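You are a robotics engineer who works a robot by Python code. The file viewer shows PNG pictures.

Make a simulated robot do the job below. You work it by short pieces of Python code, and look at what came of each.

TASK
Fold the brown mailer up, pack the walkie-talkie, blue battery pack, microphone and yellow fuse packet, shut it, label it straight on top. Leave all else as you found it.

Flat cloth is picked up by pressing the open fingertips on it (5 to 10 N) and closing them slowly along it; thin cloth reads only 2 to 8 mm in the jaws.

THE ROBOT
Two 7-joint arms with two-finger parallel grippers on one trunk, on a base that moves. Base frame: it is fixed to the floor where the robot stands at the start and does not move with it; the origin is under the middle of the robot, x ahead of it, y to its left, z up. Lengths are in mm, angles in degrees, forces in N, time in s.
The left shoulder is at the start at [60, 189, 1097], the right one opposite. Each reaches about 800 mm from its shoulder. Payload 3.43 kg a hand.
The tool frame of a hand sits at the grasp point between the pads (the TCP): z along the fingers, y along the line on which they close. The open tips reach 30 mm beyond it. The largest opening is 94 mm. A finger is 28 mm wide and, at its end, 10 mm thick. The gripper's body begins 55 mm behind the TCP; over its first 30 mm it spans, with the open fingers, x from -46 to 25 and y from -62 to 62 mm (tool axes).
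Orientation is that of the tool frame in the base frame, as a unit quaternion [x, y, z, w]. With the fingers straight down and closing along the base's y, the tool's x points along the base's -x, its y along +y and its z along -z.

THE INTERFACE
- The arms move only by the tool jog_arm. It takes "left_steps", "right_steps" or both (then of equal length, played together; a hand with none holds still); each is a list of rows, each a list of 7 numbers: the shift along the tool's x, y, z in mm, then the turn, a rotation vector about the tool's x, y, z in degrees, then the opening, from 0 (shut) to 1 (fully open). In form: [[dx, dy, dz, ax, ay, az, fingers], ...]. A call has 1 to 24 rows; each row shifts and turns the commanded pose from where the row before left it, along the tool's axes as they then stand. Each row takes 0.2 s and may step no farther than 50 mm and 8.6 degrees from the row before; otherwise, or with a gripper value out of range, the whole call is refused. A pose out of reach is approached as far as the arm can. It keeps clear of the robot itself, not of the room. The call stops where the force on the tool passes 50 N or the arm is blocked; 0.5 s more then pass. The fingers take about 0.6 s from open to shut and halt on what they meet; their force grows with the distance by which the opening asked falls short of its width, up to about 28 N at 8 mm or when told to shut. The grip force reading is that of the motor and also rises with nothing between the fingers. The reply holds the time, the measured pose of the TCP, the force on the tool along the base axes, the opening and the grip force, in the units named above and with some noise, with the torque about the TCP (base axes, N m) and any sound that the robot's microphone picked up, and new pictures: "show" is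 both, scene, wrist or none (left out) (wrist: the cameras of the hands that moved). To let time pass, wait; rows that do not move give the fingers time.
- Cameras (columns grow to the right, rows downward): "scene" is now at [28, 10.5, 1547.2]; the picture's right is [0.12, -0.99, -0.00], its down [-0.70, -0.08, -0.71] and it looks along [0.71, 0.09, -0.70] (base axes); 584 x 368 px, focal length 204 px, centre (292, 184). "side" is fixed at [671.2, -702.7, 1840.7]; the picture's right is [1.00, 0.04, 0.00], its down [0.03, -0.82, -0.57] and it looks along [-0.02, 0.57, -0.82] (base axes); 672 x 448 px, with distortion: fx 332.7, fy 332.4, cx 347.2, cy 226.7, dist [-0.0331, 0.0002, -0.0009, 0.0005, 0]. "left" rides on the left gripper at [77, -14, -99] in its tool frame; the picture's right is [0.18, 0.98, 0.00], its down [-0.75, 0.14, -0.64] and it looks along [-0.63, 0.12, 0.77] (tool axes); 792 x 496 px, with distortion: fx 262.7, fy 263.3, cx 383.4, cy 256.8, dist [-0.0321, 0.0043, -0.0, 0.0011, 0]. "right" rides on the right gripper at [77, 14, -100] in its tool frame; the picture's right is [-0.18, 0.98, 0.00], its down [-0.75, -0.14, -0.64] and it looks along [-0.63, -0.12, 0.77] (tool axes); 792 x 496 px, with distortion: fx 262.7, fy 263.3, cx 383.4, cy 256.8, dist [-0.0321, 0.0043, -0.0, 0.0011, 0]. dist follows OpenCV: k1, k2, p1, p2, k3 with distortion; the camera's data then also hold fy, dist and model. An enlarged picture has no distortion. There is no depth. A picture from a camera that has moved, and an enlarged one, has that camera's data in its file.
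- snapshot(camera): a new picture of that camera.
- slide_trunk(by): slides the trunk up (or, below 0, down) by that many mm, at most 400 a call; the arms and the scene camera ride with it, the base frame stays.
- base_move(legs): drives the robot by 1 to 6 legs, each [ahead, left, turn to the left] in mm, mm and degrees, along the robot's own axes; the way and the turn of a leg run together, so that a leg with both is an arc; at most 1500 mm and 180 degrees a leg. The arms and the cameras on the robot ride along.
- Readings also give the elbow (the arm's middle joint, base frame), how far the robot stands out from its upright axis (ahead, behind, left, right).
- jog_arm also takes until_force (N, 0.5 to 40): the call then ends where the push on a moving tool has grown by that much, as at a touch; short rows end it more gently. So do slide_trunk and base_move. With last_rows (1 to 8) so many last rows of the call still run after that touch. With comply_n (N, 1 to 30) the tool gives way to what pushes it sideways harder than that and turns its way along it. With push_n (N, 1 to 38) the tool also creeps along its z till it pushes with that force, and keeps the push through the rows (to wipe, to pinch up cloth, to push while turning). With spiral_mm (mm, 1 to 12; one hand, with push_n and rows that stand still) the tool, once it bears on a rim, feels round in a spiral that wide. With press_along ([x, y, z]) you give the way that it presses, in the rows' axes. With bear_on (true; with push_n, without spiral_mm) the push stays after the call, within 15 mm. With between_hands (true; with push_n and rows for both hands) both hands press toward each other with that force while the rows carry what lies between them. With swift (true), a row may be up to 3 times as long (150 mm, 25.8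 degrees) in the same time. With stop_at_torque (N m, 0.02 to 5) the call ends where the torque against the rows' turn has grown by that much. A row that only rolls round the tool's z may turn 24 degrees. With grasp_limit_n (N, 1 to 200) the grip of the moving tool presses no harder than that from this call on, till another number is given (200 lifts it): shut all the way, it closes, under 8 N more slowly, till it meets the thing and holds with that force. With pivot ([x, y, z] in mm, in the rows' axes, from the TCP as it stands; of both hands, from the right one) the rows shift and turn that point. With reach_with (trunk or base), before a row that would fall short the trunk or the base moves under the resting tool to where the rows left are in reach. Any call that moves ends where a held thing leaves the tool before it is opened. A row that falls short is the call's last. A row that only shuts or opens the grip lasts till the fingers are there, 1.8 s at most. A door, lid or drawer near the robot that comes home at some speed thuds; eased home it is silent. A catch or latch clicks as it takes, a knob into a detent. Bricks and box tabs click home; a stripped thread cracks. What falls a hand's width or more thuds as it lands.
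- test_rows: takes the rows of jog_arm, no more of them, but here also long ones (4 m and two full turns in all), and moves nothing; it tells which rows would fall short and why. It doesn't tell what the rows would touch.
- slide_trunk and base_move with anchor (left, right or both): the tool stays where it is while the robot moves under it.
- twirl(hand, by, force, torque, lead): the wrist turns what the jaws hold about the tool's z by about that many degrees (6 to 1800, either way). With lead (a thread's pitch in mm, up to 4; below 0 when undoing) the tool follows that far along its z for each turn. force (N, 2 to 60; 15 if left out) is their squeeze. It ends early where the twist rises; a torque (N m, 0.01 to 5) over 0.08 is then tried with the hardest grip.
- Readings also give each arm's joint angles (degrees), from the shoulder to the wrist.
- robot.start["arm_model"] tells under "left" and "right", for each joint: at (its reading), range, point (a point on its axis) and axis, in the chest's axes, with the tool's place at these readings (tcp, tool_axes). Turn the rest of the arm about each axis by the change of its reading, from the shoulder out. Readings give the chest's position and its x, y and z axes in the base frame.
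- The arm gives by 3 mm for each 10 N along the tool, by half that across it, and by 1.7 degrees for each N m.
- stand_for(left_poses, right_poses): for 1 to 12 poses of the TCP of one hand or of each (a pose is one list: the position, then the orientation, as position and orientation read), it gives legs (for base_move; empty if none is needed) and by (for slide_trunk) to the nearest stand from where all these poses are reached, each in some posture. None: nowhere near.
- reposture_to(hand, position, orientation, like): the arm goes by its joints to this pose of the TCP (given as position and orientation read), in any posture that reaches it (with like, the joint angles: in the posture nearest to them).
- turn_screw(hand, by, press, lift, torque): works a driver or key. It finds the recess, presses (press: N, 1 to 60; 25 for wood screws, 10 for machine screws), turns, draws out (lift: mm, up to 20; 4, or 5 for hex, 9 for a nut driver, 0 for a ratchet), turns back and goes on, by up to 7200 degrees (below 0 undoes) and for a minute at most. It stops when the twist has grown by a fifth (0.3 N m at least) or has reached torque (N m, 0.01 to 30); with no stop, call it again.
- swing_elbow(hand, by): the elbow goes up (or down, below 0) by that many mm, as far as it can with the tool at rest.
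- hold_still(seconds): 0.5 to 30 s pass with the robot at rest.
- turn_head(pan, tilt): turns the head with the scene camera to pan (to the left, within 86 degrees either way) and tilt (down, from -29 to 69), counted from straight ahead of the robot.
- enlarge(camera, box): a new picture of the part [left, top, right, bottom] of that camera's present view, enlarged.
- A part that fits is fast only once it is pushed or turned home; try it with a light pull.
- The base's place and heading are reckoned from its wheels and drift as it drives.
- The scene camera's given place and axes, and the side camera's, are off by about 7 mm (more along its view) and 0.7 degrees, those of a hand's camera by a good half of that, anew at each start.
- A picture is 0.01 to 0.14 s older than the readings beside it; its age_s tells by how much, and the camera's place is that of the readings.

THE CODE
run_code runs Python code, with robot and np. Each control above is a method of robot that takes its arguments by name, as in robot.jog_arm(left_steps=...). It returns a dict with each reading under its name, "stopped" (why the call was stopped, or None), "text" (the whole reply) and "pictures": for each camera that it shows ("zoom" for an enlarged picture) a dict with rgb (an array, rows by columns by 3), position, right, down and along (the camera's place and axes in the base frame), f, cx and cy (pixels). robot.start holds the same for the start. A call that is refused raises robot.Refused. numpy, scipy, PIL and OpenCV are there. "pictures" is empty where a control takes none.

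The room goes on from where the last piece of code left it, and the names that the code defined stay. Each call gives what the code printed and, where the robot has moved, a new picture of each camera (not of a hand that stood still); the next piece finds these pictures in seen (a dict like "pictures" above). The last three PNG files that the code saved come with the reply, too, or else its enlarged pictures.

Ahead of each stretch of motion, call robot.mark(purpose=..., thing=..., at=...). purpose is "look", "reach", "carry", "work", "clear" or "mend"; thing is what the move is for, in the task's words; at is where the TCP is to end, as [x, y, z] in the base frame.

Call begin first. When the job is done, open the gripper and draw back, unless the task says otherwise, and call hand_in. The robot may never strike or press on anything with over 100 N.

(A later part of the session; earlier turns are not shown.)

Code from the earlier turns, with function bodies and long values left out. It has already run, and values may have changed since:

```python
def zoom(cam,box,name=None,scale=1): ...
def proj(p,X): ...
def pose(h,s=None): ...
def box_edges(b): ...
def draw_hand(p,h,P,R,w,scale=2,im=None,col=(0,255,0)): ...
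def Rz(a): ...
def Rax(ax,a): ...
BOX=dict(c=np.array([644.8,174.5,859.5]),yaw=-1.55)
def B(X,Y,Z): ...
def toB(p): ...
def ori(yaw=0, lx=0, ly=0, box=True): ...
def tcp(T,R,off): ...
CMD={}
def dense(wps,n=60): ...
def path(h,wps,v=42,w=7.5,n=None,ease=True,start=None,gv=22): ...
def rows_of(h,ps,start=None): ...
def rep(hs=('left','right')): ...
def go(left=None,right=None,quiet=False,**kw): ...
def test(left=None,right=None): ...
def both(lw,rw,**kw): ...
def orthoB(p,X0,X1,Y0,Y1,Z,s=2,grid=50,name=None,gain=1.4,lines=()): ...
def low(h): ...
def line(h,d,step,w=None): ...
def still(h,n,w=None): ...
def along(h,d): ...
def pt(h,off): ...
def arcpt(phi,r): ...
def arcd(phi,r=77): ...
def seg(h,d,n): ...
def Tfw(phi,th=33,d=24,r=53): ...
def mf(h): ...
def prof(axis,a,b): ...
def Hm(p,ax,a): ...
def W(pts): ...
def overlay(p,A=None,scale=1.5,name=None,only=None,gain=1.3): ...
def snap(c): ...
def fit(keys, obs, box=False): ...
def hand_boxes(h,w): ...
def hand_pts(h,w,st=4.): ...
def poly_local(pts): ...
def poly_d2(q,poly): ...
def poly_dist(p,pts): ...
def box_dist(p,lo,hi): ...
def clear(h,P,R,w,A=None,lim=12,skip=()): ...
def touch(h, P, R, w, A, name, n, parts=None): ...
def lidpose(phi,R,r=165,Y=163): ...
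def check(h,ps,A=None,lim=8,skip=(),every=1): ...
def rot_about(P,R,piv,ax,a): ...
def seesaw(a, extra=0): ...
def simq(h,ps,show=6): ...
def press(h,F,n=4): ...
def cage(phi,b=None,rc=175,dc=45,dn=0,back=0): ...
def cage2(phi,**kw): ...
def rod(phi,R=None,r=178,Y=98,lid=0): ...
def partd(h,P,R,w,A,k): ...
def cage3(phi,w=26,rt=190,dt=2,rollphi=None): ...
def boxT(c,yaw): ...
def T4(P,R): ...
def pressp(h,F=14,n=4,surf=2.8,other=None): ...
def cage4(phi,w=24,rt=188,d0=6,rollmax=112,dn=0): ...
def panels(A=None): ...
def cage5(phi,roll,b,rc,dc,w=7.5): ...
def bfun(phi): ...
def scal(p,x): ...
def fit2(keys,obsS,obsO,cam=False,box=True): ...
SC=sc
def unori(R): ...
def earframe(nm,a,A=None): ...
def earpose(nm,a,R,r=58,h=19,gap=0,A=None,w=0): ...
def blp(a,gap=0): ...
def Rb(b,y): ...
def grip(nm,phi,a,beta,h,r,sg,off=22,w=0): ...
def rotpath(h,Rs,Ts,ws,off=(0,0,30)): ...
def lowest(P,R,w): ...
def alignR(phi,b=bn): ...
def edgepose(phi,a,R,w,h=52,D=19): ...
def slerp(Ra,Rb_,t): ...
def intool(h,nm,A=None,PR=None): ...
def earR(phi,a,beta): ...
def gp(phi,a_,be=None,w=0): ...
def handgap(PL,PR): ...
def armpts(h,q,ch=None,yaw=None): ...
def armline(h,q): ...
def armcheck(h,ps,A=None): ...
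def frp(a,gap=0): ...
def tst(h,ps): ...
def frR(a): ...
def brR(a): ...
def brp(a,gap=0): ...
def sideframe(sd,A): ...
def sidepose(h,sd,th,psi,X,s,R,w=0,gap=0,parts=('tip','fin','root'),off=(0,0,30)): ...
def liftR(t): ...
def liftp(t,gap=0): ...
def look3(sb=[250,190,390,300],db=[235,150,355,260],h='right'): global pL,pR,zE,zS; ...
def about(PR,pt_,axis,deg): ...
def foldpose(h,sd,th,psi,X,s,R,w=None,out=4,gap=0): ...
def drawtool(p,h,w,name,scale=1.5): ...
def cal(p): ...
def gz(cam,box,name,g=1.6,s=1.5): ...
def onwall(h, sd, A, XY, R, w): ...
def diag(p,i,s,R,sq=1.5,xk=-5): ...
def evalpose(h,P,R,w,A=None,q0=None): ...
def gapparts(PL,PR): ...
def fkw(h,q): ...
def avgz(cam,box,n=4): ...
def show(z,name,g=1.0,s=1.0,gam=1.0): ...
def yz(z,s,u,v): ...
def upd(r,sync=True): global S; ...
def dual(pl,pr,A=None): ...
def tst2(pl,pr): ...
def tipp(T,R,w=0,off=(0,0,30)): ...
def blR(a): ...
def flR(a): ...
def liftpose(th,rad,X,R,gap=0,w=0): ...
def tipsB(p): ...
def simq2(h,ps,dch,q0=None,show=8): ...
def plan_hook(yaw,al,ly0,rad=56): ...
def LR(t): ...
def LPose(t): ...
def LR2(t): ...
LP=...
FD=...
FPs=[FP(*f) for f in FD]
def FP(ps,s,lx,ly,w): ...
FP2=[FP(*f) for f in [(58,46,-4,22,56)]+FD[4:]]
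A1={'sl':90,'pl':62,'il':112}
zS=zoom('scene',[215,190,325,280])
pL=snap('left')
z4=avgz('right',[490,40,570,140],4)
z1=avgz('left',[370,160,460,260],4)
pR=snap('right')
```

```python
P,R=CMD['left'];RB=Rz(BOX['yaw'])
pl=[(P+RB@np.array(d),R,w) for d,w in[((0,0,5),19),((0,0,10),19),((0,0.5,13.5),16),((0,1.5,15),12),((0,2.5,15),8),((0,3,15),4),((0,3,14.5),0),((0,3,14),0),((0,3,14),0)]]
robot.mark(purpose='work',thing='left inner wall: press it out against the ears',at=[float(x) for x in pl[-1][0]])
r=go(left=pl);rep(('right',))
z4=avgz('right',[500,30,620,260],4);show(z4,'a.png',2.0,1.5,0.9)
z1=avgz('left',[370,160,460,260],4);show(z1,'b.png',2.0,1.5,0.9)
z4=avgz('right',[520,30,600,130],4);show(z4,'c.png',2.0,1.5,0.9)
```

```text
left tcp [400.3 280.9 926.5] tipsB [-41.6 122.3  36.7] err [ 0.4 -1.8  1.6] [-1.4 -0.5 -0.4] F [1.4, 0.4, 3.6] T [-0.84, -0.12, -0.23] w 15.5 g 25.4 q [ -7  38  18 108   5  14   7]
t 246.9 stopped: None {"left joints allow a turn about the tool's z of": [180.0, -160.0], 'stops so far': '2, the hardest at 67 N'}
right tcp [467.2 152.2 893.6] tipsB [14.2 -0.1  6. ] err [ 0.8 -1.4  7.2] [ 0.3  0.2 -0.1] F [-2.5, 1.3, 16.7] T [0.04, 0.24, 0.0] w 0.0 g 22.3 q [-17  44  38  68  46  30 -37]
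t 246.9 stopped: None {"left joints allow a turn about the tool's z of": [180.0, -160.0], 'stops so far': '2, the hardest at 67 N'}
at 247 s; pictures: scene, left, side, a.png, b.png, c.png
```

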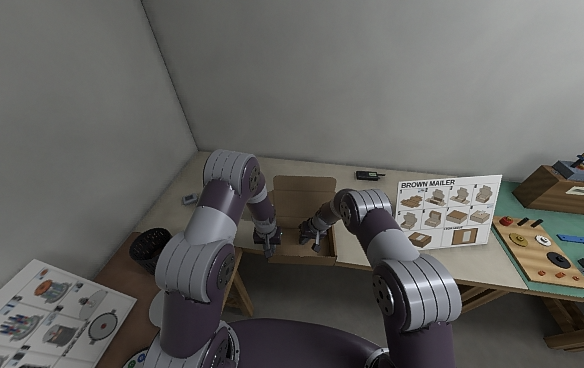

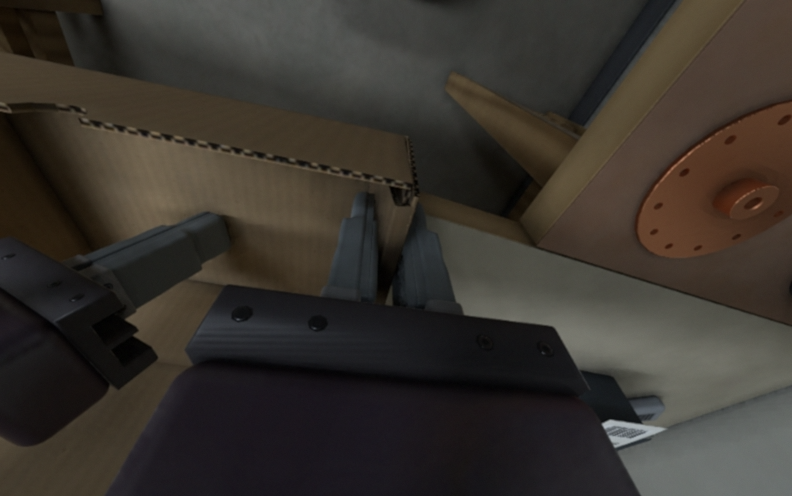

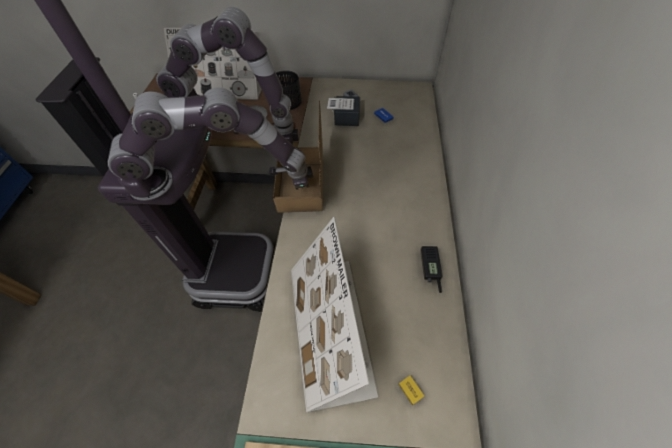

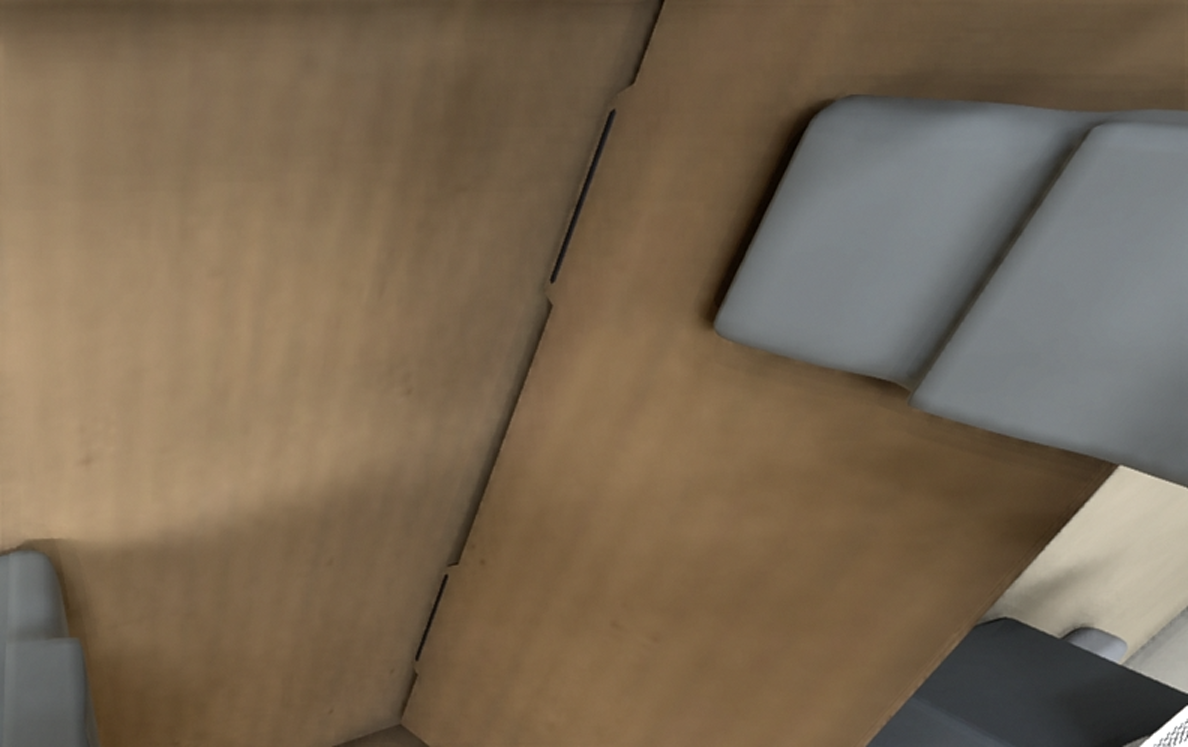

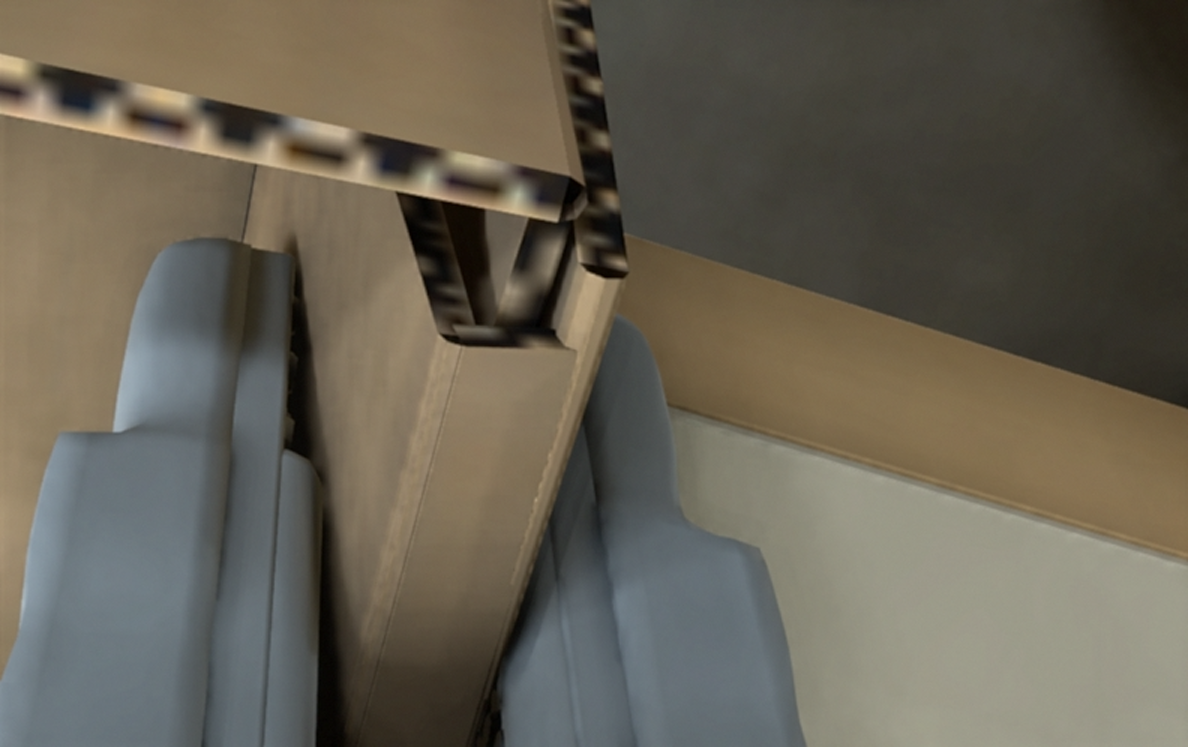

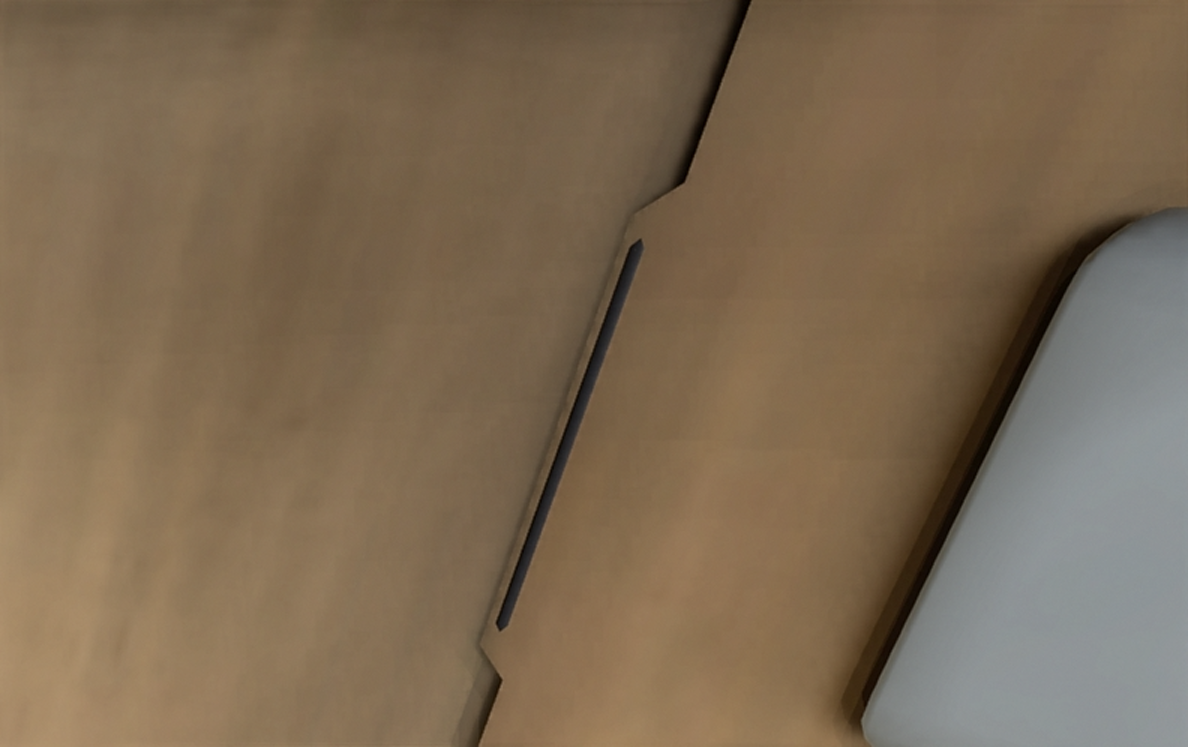

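```python
P,R=CMD['left']
rows=[((0,1.5,1.5),20),((0,3,2.5),25),((0,4,3),25),((0,6,3.5),25),((0,8.5,4),25),((0,10,4),25),((0,10,4),25)]
pl=[(P+RB@np.array(d),R,w) for d,w in rows]
robot.mark(purpose='work',thing='left inner wall: press it out against the ears',at=[float(x) for x in pl[-1][0]])
r=go(left=pl);rep(('right',))
z4=avgz('right',[500,30,620,260],4);show(z4,'a.png',2.0,1.5,0.9)
z1=avgz('left',[340,160,430,260],4);show(z1,'b.png',2.0,1.5,0.9)
z4=avgz('right',[530,30,610,130],4);show(z4,'c.png',2.0,1.5,0.9)
```

```text
left tcp [399.4 288.1 927.9] tipsB [-42.  130.   38.1] err [ 0.4 -4.6 -1. ] [-0.7 -0.1 -0.4] F [0.7, -13.6, -3.2] T [-0.33, -0.08, -0.12] w 27.9 g 6.9 q [ -6  38  18 109   3  15   8]
t 248.4 stopped: None {"left joints allow a turn about the tool's z of": [180.0, -160.0], 'stops so far': '2, the hardest at 67 N'}
right tcp [467.5 152.1 893.6] tipsB [14.5 -0.1  6.1] err [ 1.1 -1.5  7.2] [ 0.5  0.2 -0.1] F [-3.6, 6.7, 16.2] T [0.22, 0.24, -0.07] w 0.0 g 21.5 q [-17  44  38  68  47  30 -37]
t 248.4 stopped: None {"left joints allow a turn about the tool's z of": [180.0, -160.0], 'stops so far': '2, the hardest at 67 N'}
at 248 s; pictures: scene, left, side, a.png, b.png, c.png
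```

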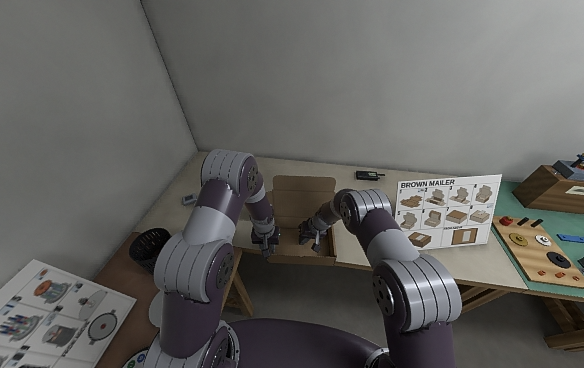

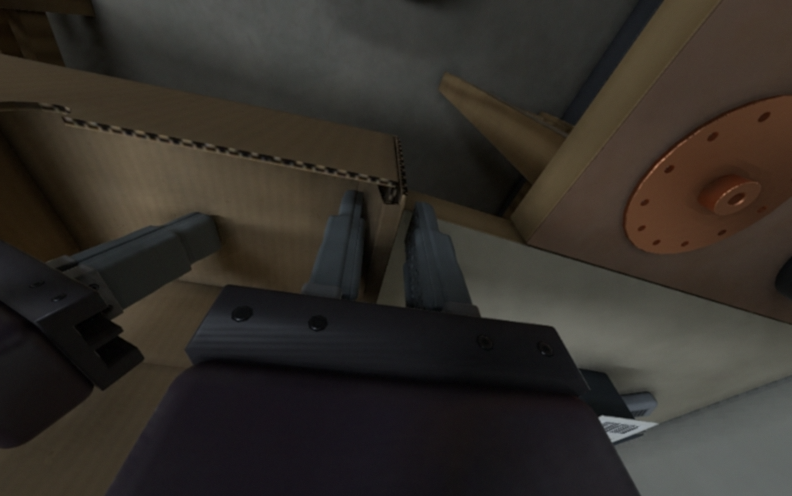

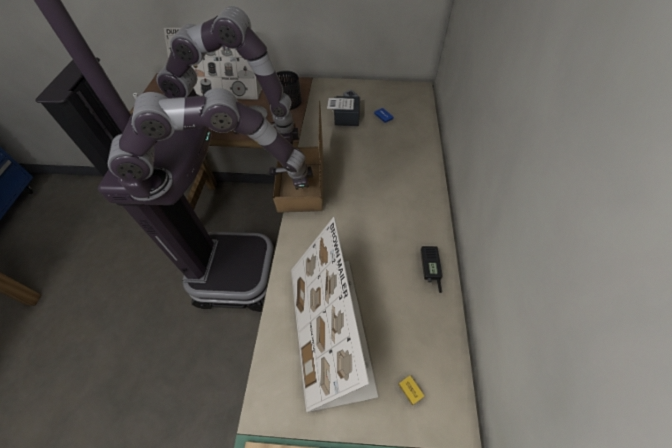

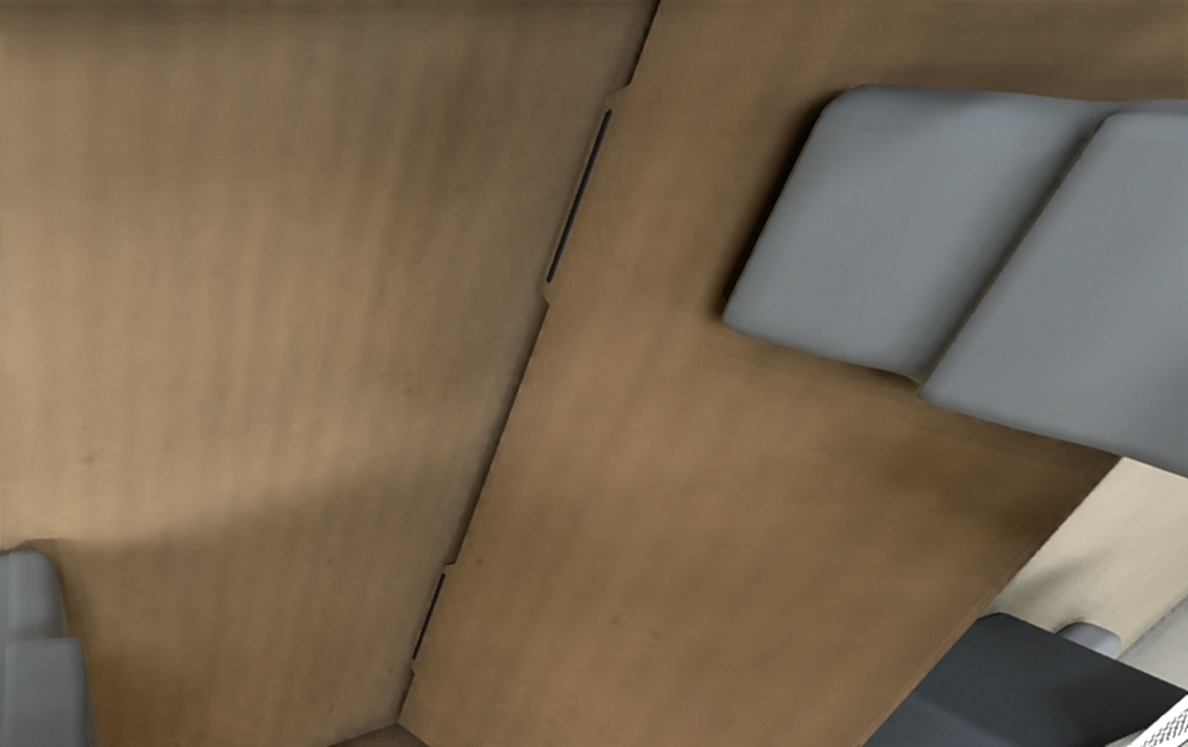

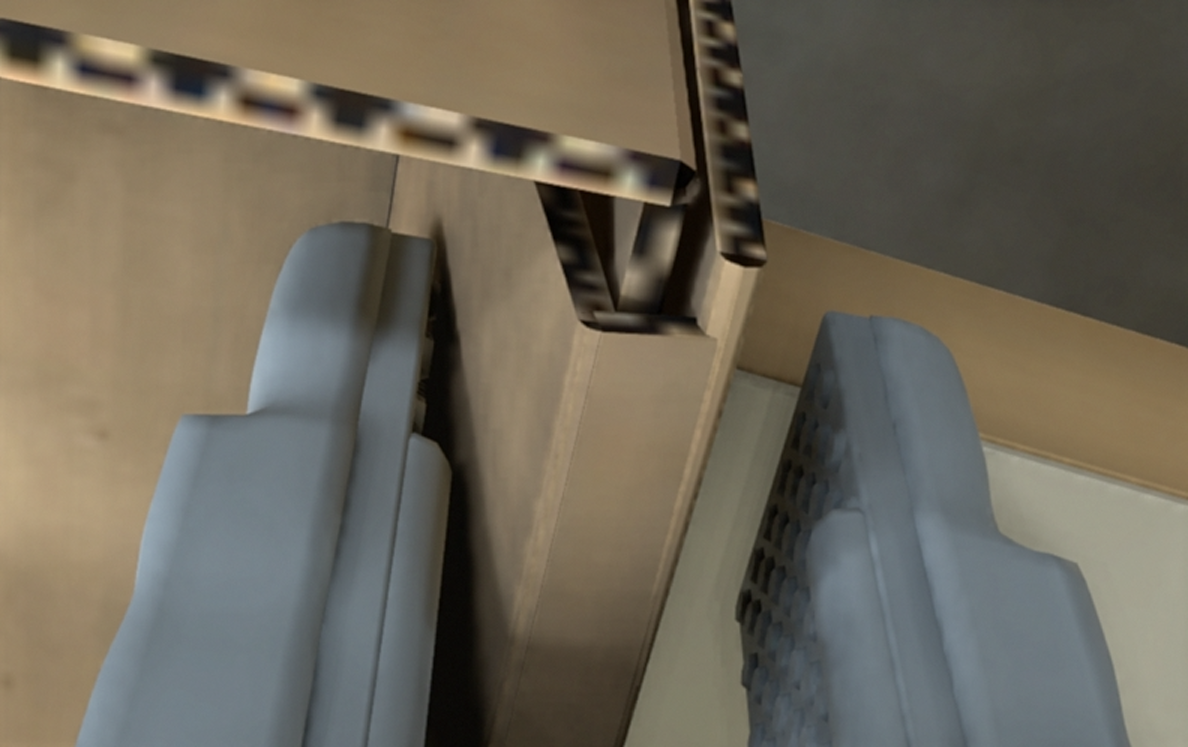

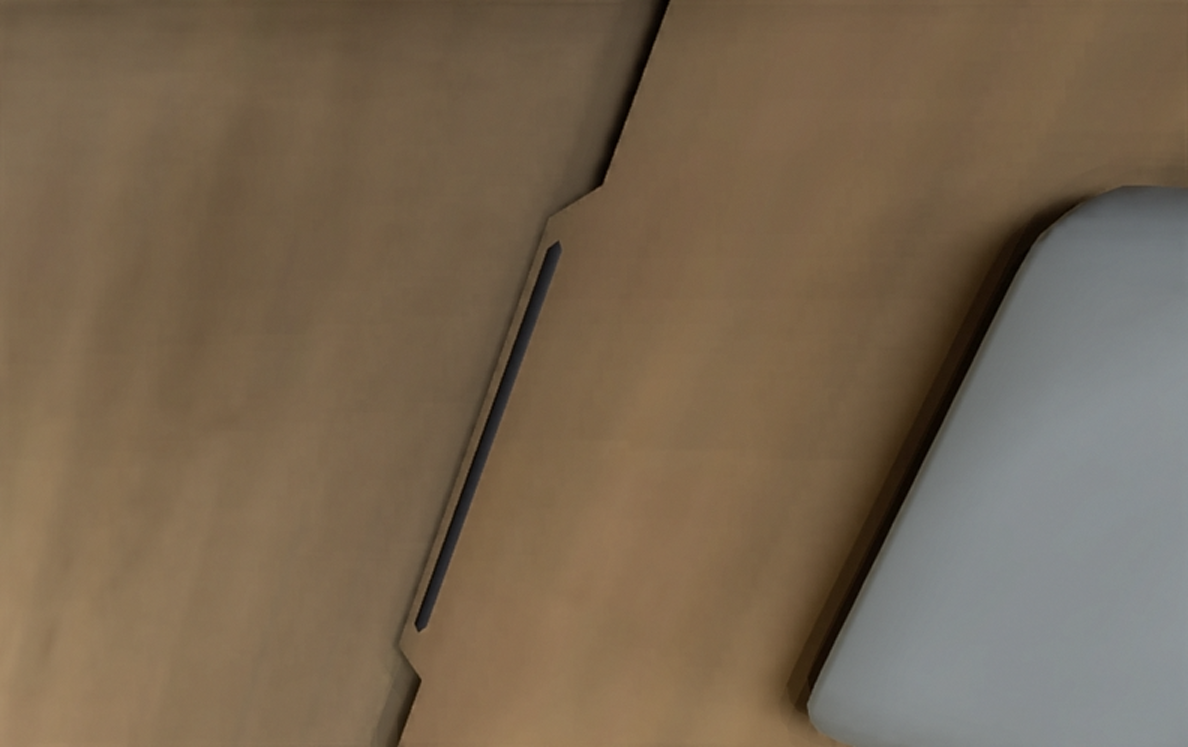

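```python
R=ori(0,0,0)
def LT(Y,z,w,X=-42): return (tcp(B(X,Y,z),R,(0,0,30)),R,w)
pl=[LT(129,38.5,25),LT(124.5,35,25),LT(122,27,25),LT(121,18,25),LT(121,11.5,25),LT(121,10,25),LT(121.5,10,18),LT(123,10.5,10),LT(124.5,11,0),LT(125,11,0),LT(125,11,0),LT(125,11,0)]
robot.mark(purpose='work',thing='left inner wall: press it out against the ears',at=[float(x) for x in pl[-1][0]])
r=go(left=pl);rep(('right',))
z4=avgz('right',[500,30,620,260],4);show(z4,'a.png',2.0,1.5,0.9)
z1=avgz('left',[360,160,480,310],4);show(z1,'b.png',2.0,1.5,0.9)
z4=avgz('right',[490,180,560,250],4);show(z4,'c.png',2.4,1.5,0.9)
```

```text
left tcp [398.7 281.4 901.9] tipsB [-43.2 123.4  12.1] err [-1.2 -1.4  1.1] [-0.6 -0.4 -0.5] F [-1.1, 0.9, 2.2] T [-0.21, -0.06, -0.23] w 14.5 g 21.3 q [ -7  42  20 106   2  12  10]
t 251.4 stopped: None {'left_mean force': [-0.73, 0.34, 2.25], 'right_mean force': [-1.69, 0.28, 16.1], "left joints allow a turn about the tool's z of": [180.0, -160.0], 'stops so far': '2, the hardest at 67 N'}
right tcp [467.4 151.7 893.6] tipsB [14.5 -0.7  6. ] err [ 1.  -1.9  7.2] [ 0.1 -0.1 -0.1] F [-2.2, -0.1, 15.8] T [0.07, 0.25, -0.01] w 0.0 g 21.9 q [-17  44  38  68  46  30 -37]
t 251.4 stopped: None {'left_mean force': [-0.73, 0.34, 2.25], 'right_mean force': [-1.69, 0.28, 16.1], "left joints allow a turn about the tool's z of": [180.0, -160.0], 'stops so far': '2, the hardest at 67 N'}
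at 251 s; pictures: scene, left, side, a.png, b.png, c.png
```

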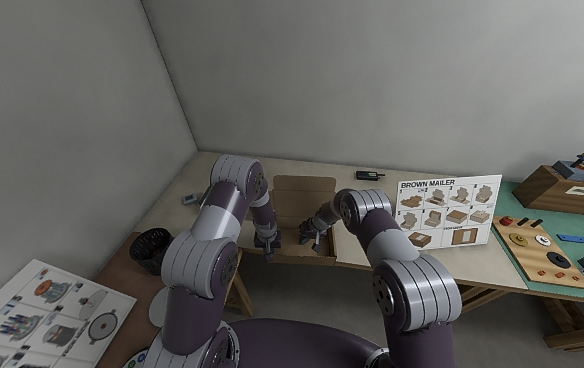

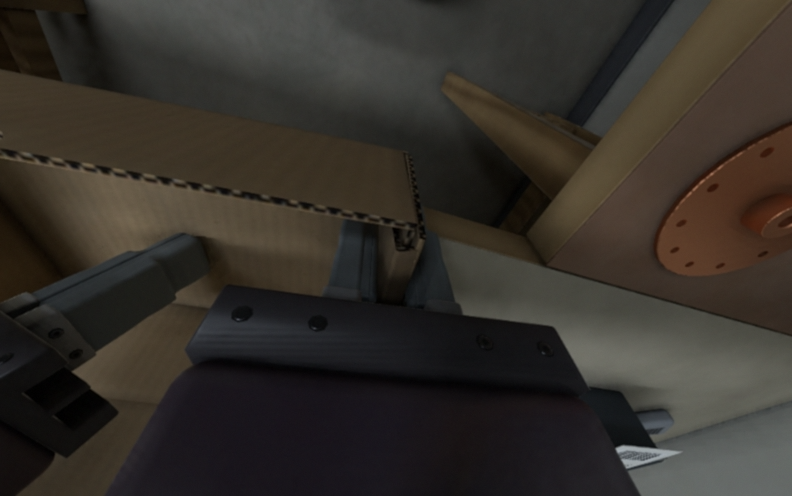

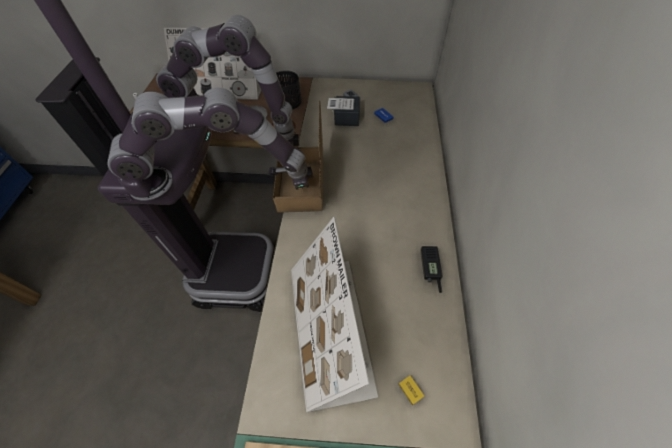

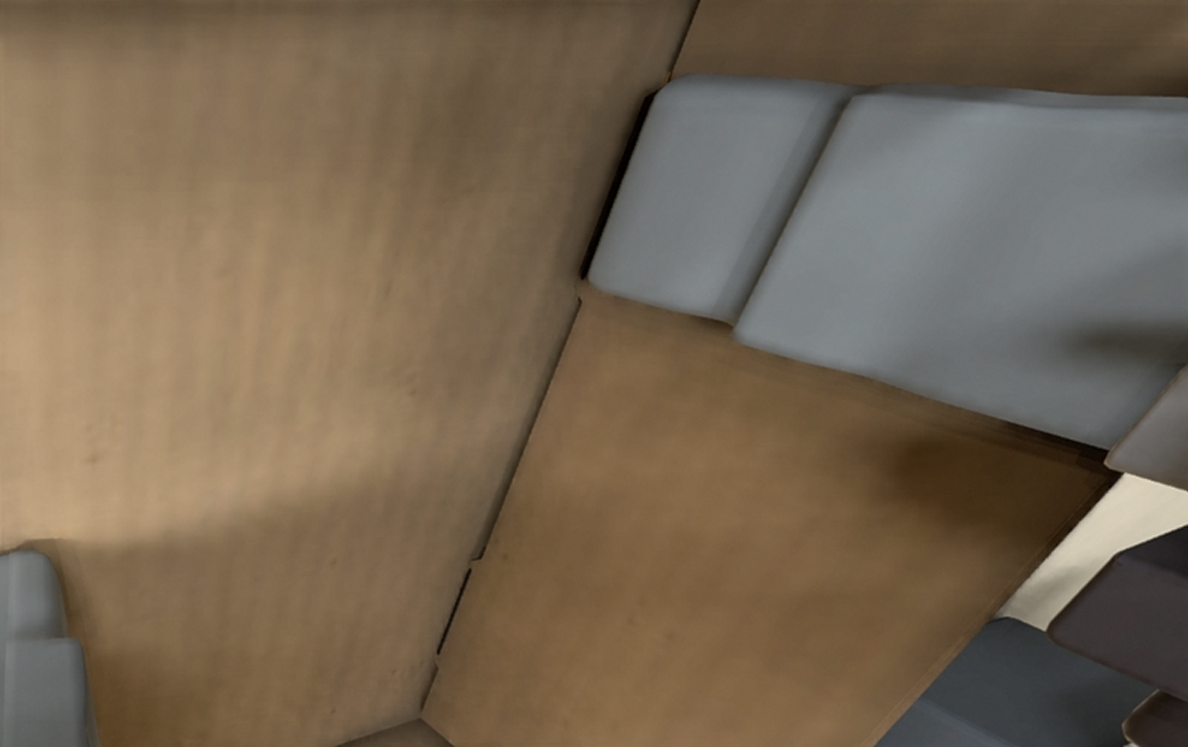

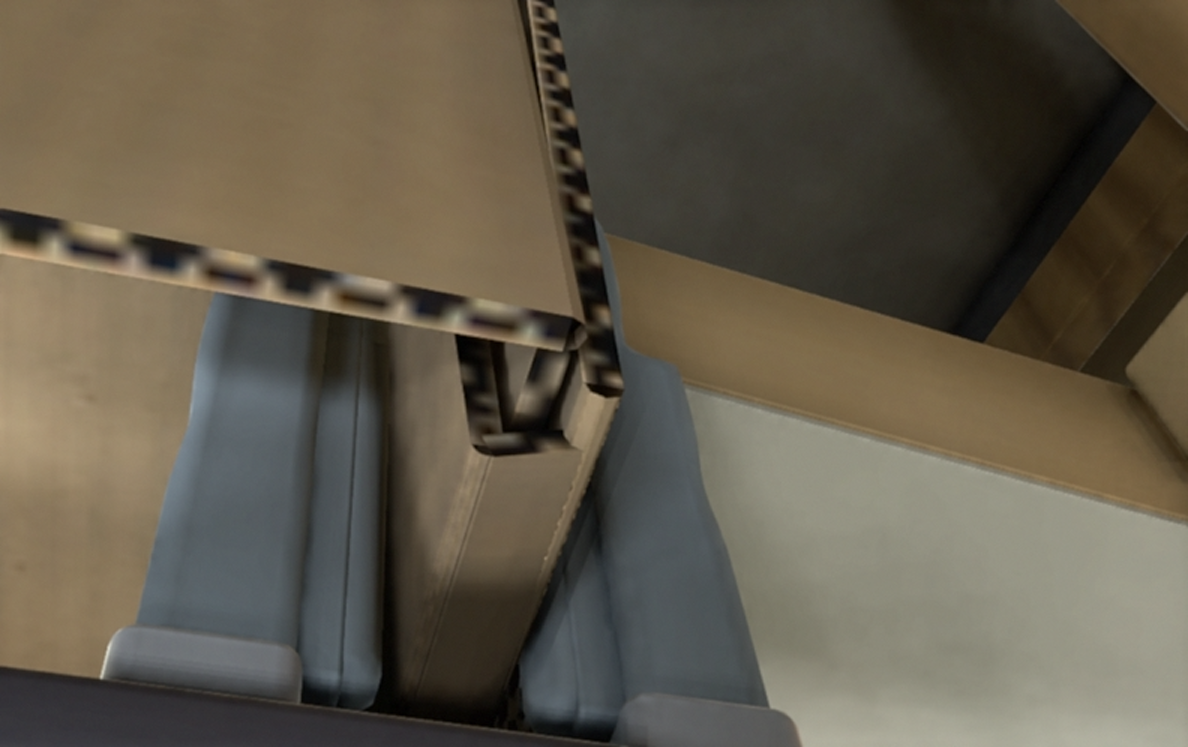

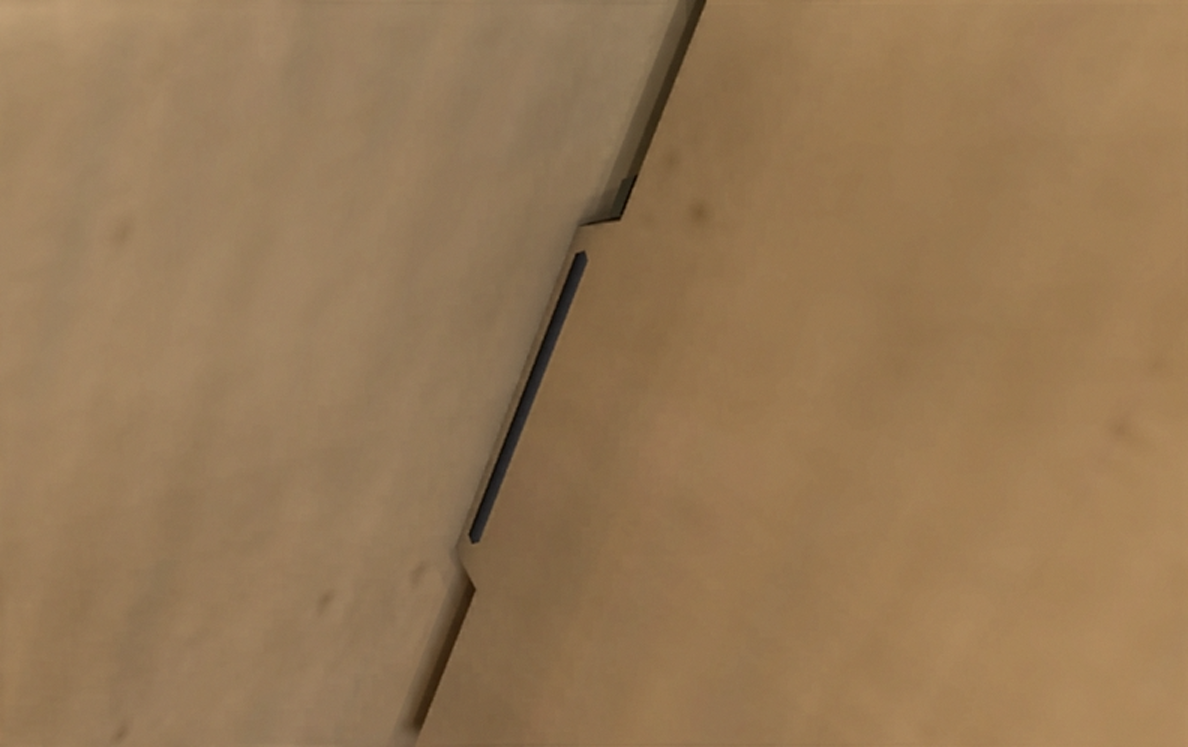

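```python
P,R=CMD['left']
pl=[(P+RB@np.array(d),R,0) for d in[(0,0.5,0.3),(0,2,1),(0,4,2),(0,5.5,2.7),(0,6.5,3),(0,6.5,3),(0,6.5,3)]]
robot.mark(purpose='work',thing='left inner wall: press it out against the ears',at=[float(x) for x in pl[-1][0]])
r=go(left=pl,right=seg('right',[0,0,-3],2))
z4=avgz('right',[500,30,620,260],4);show(z4,'a.png',2.0,1.5,0.9)
z1=avgz('left',[360,160,480,310],4);show(z1,'b.png',2.0,1.5,0.9)
z4=avgz('right',[490,180,560,250],4);show(z4,'c.png',2.4,1.5,0.9)
```

```text
left tcp [398.9 285.6 901.4] tipsB [-42.6 127.9  11.6] err [-0.4 -3.7 -2.4] [ 0.1 -0.3 -0.4] F [2.6, -11.8, -7.0] T [0.17, -0.11, -0.27] w 13.0 g 18.7 q [ -7  42  20 106   0  12  12]
right tcp [467.6 152.4 893.6] tipsB [14.7  0.2  6.1] err [ 1.2 -1.2 10.2] [ 0.6  0.1 -0.2] F [-2.0, 4.4, 19.4] T [0.16, 0.28, -0.06] w 0.0 g 21.9 q [-17  44  38  68  47  30 -37]
t 252.8 stopped: None {'left_mean force': [3.65, -13.14, -7.45], 'right_mean force': [-2.55, 4.59, 19.68], "left joints allow a turn about the tool's z of": [180.0, -160.0], "right joints allow a turn about the tool's z of": [220.0, -150.0], 'stops so far': '2, the hardest at 67 N'}
at 253 s; pictures: scene, side, a.png, b.png, c.png
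```

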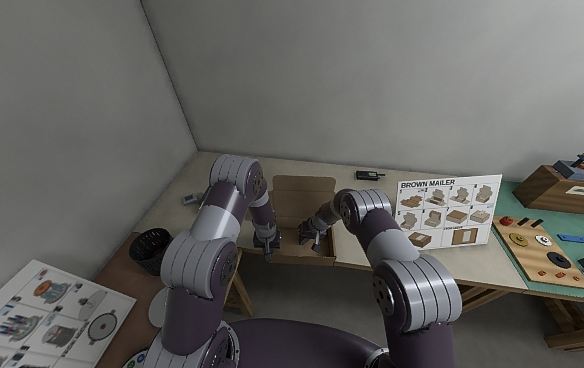

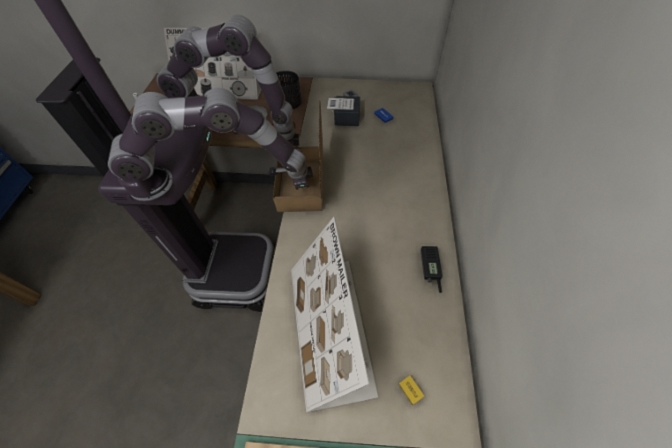

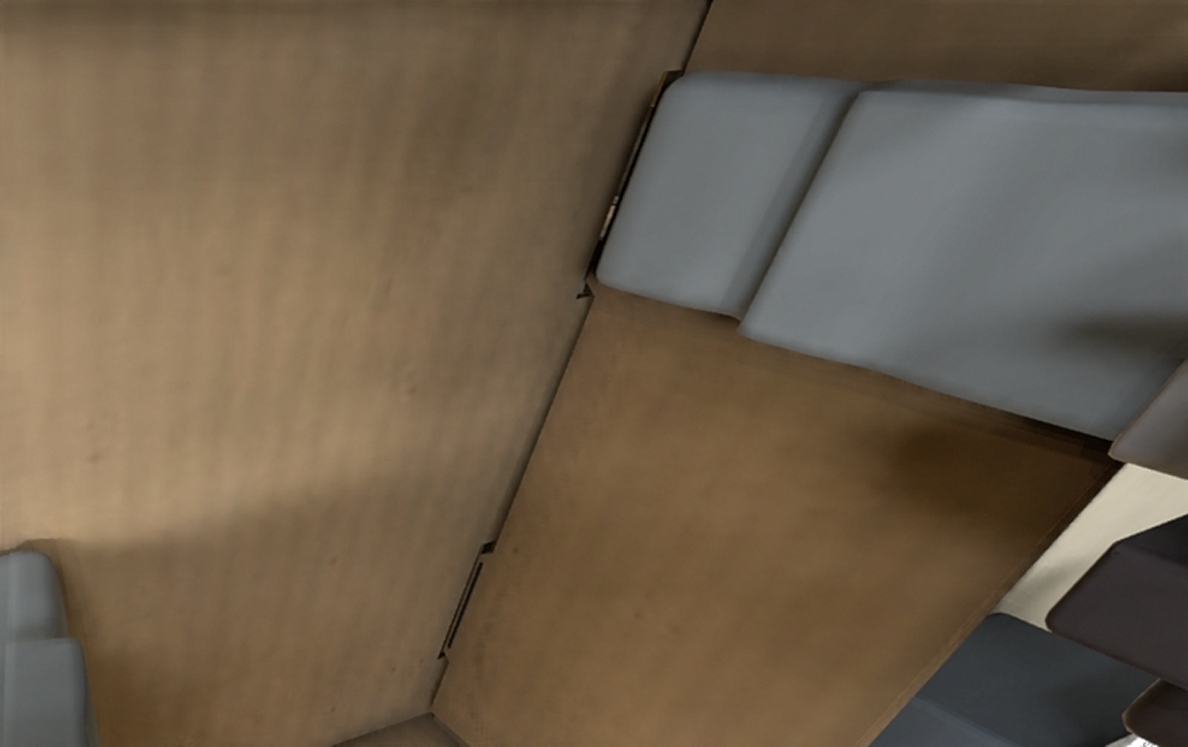

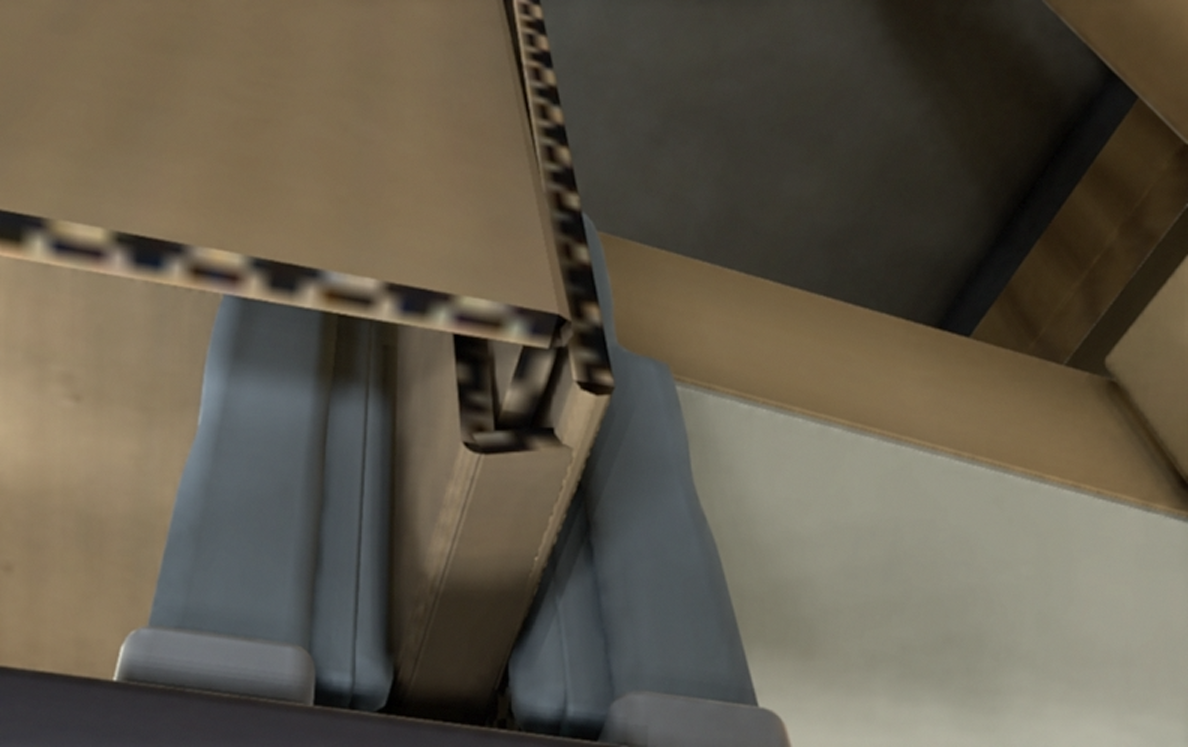

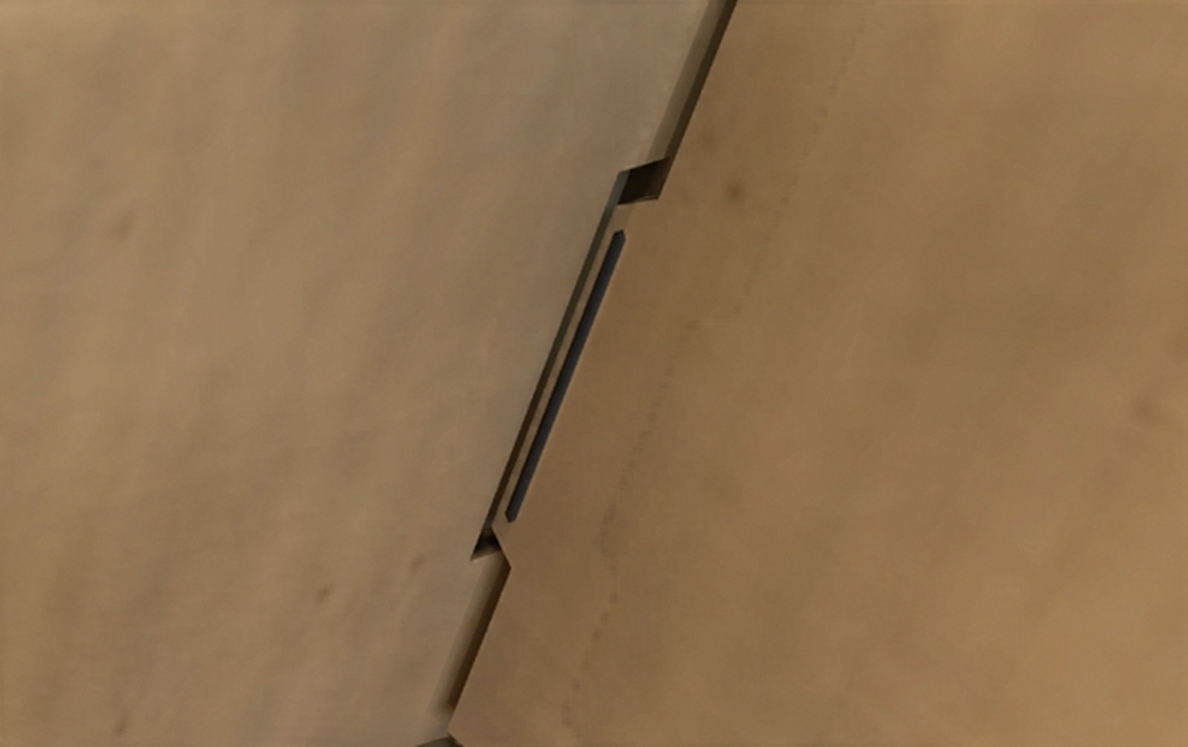

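```python
PLn=(*pose('left'),13)
for yaw in(15,30,45):
  for ly in(-25,-32,-40):
    for lx,X in((-4,30),):
        R=ori(yaw,lx,ly);P=tcp(B(X,122,86),R,(0,0,30))
        c=clear('right',P,R,0,{'sl':90,'pl':70,'il':110},lim=20,skip=('pl','il','sl','bl','fl'))
        print(yaw,ly,lx,X,*evalpose('right',P,R,0)[:4],gapparts(PLn,(P,R,0))[:2],c)
pR=snap('right');overlay(pR,{'sl':89,'pl':68,'il':113},name='a.png');zS=zoom('scene',[235,200,345,280]);overlay(scal(zS,SC),{'sl':89,'pl':68,'il':113},name='b.png',scale=2)
```

```text
15 -25 -4 30 [-30.  44.  28.  65.  39.  35. -21.] 0.0 23 15 [(1.7, 'wrist', 'body'), (4.0, 'wrist', 'cam')] {'lid': (11.2, 'motor')}
15 -32 -4 30 [-27.  42.  33.  64.  53.  36. -35.] 0.0 23 35 [(1.8, 'wrist', 'body'), (7.8, 'motor', 'fin+')] {'lid': (11.1, 'motor')}
15 -40 -4 30 [-24.  41.  39.  61.  66.  40. -48.] 0.0 22 57 [(1.6, 'wrist', 'body'), (8.1, 'motor', 'fin+')] {'lid': (11.0, 'motor')}
30 -25 -4 30 [-30.  43.  30.  63.  38.  35. -35.] 0.0 23 15 [(1.4, 'wrist', 'body'), (5.6, 'motor', 'fin+')] {'lid': (11.3, 'motor')}
30 -32 -4 30 [-27.  41.  36.  62.  52.  36. -49.] 0.0 23 35 [(1.2, 'wrist', 'body'), (6.0, 'motor', 'fin+')] {'lid': (11.2, 'motor')}
30 -40 -4 30 [-24.  40.  42.  59.  65.  40. -62.] 0.0 22 57 [(2.1, 'wrist', 'body'), (6.3, 'motor', 'fin+')] {'lid': (11.1, 'motor')}
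45 -25 -4 30 [-30.  42.  32.  62.  38.  35. -50.] 0.0 23 15 [(1.2, 'wrist', 'body'), (5.2, 'motor', 'fin+')] {'lid': (7.1, 'body')}
45 -32 -4 30 [-27.  40.  38.  60.  51.  37. -63.] 0.0 23 35 [(1.1, 'wrist', 'body'), (5.8, 'motor', 'fin+')] {'lid': (7.0, 'body')}
45 -40 -4 30 [-24.  39.  45.  56.  64.  41. -76.] 0.0 22 57 [(4.7, 'wrist', 'body'), (7.5, 'motor', 'fin+')] {'lid': (6.9, 'body')}
at 253 s; pictures: a.png, b.png
```

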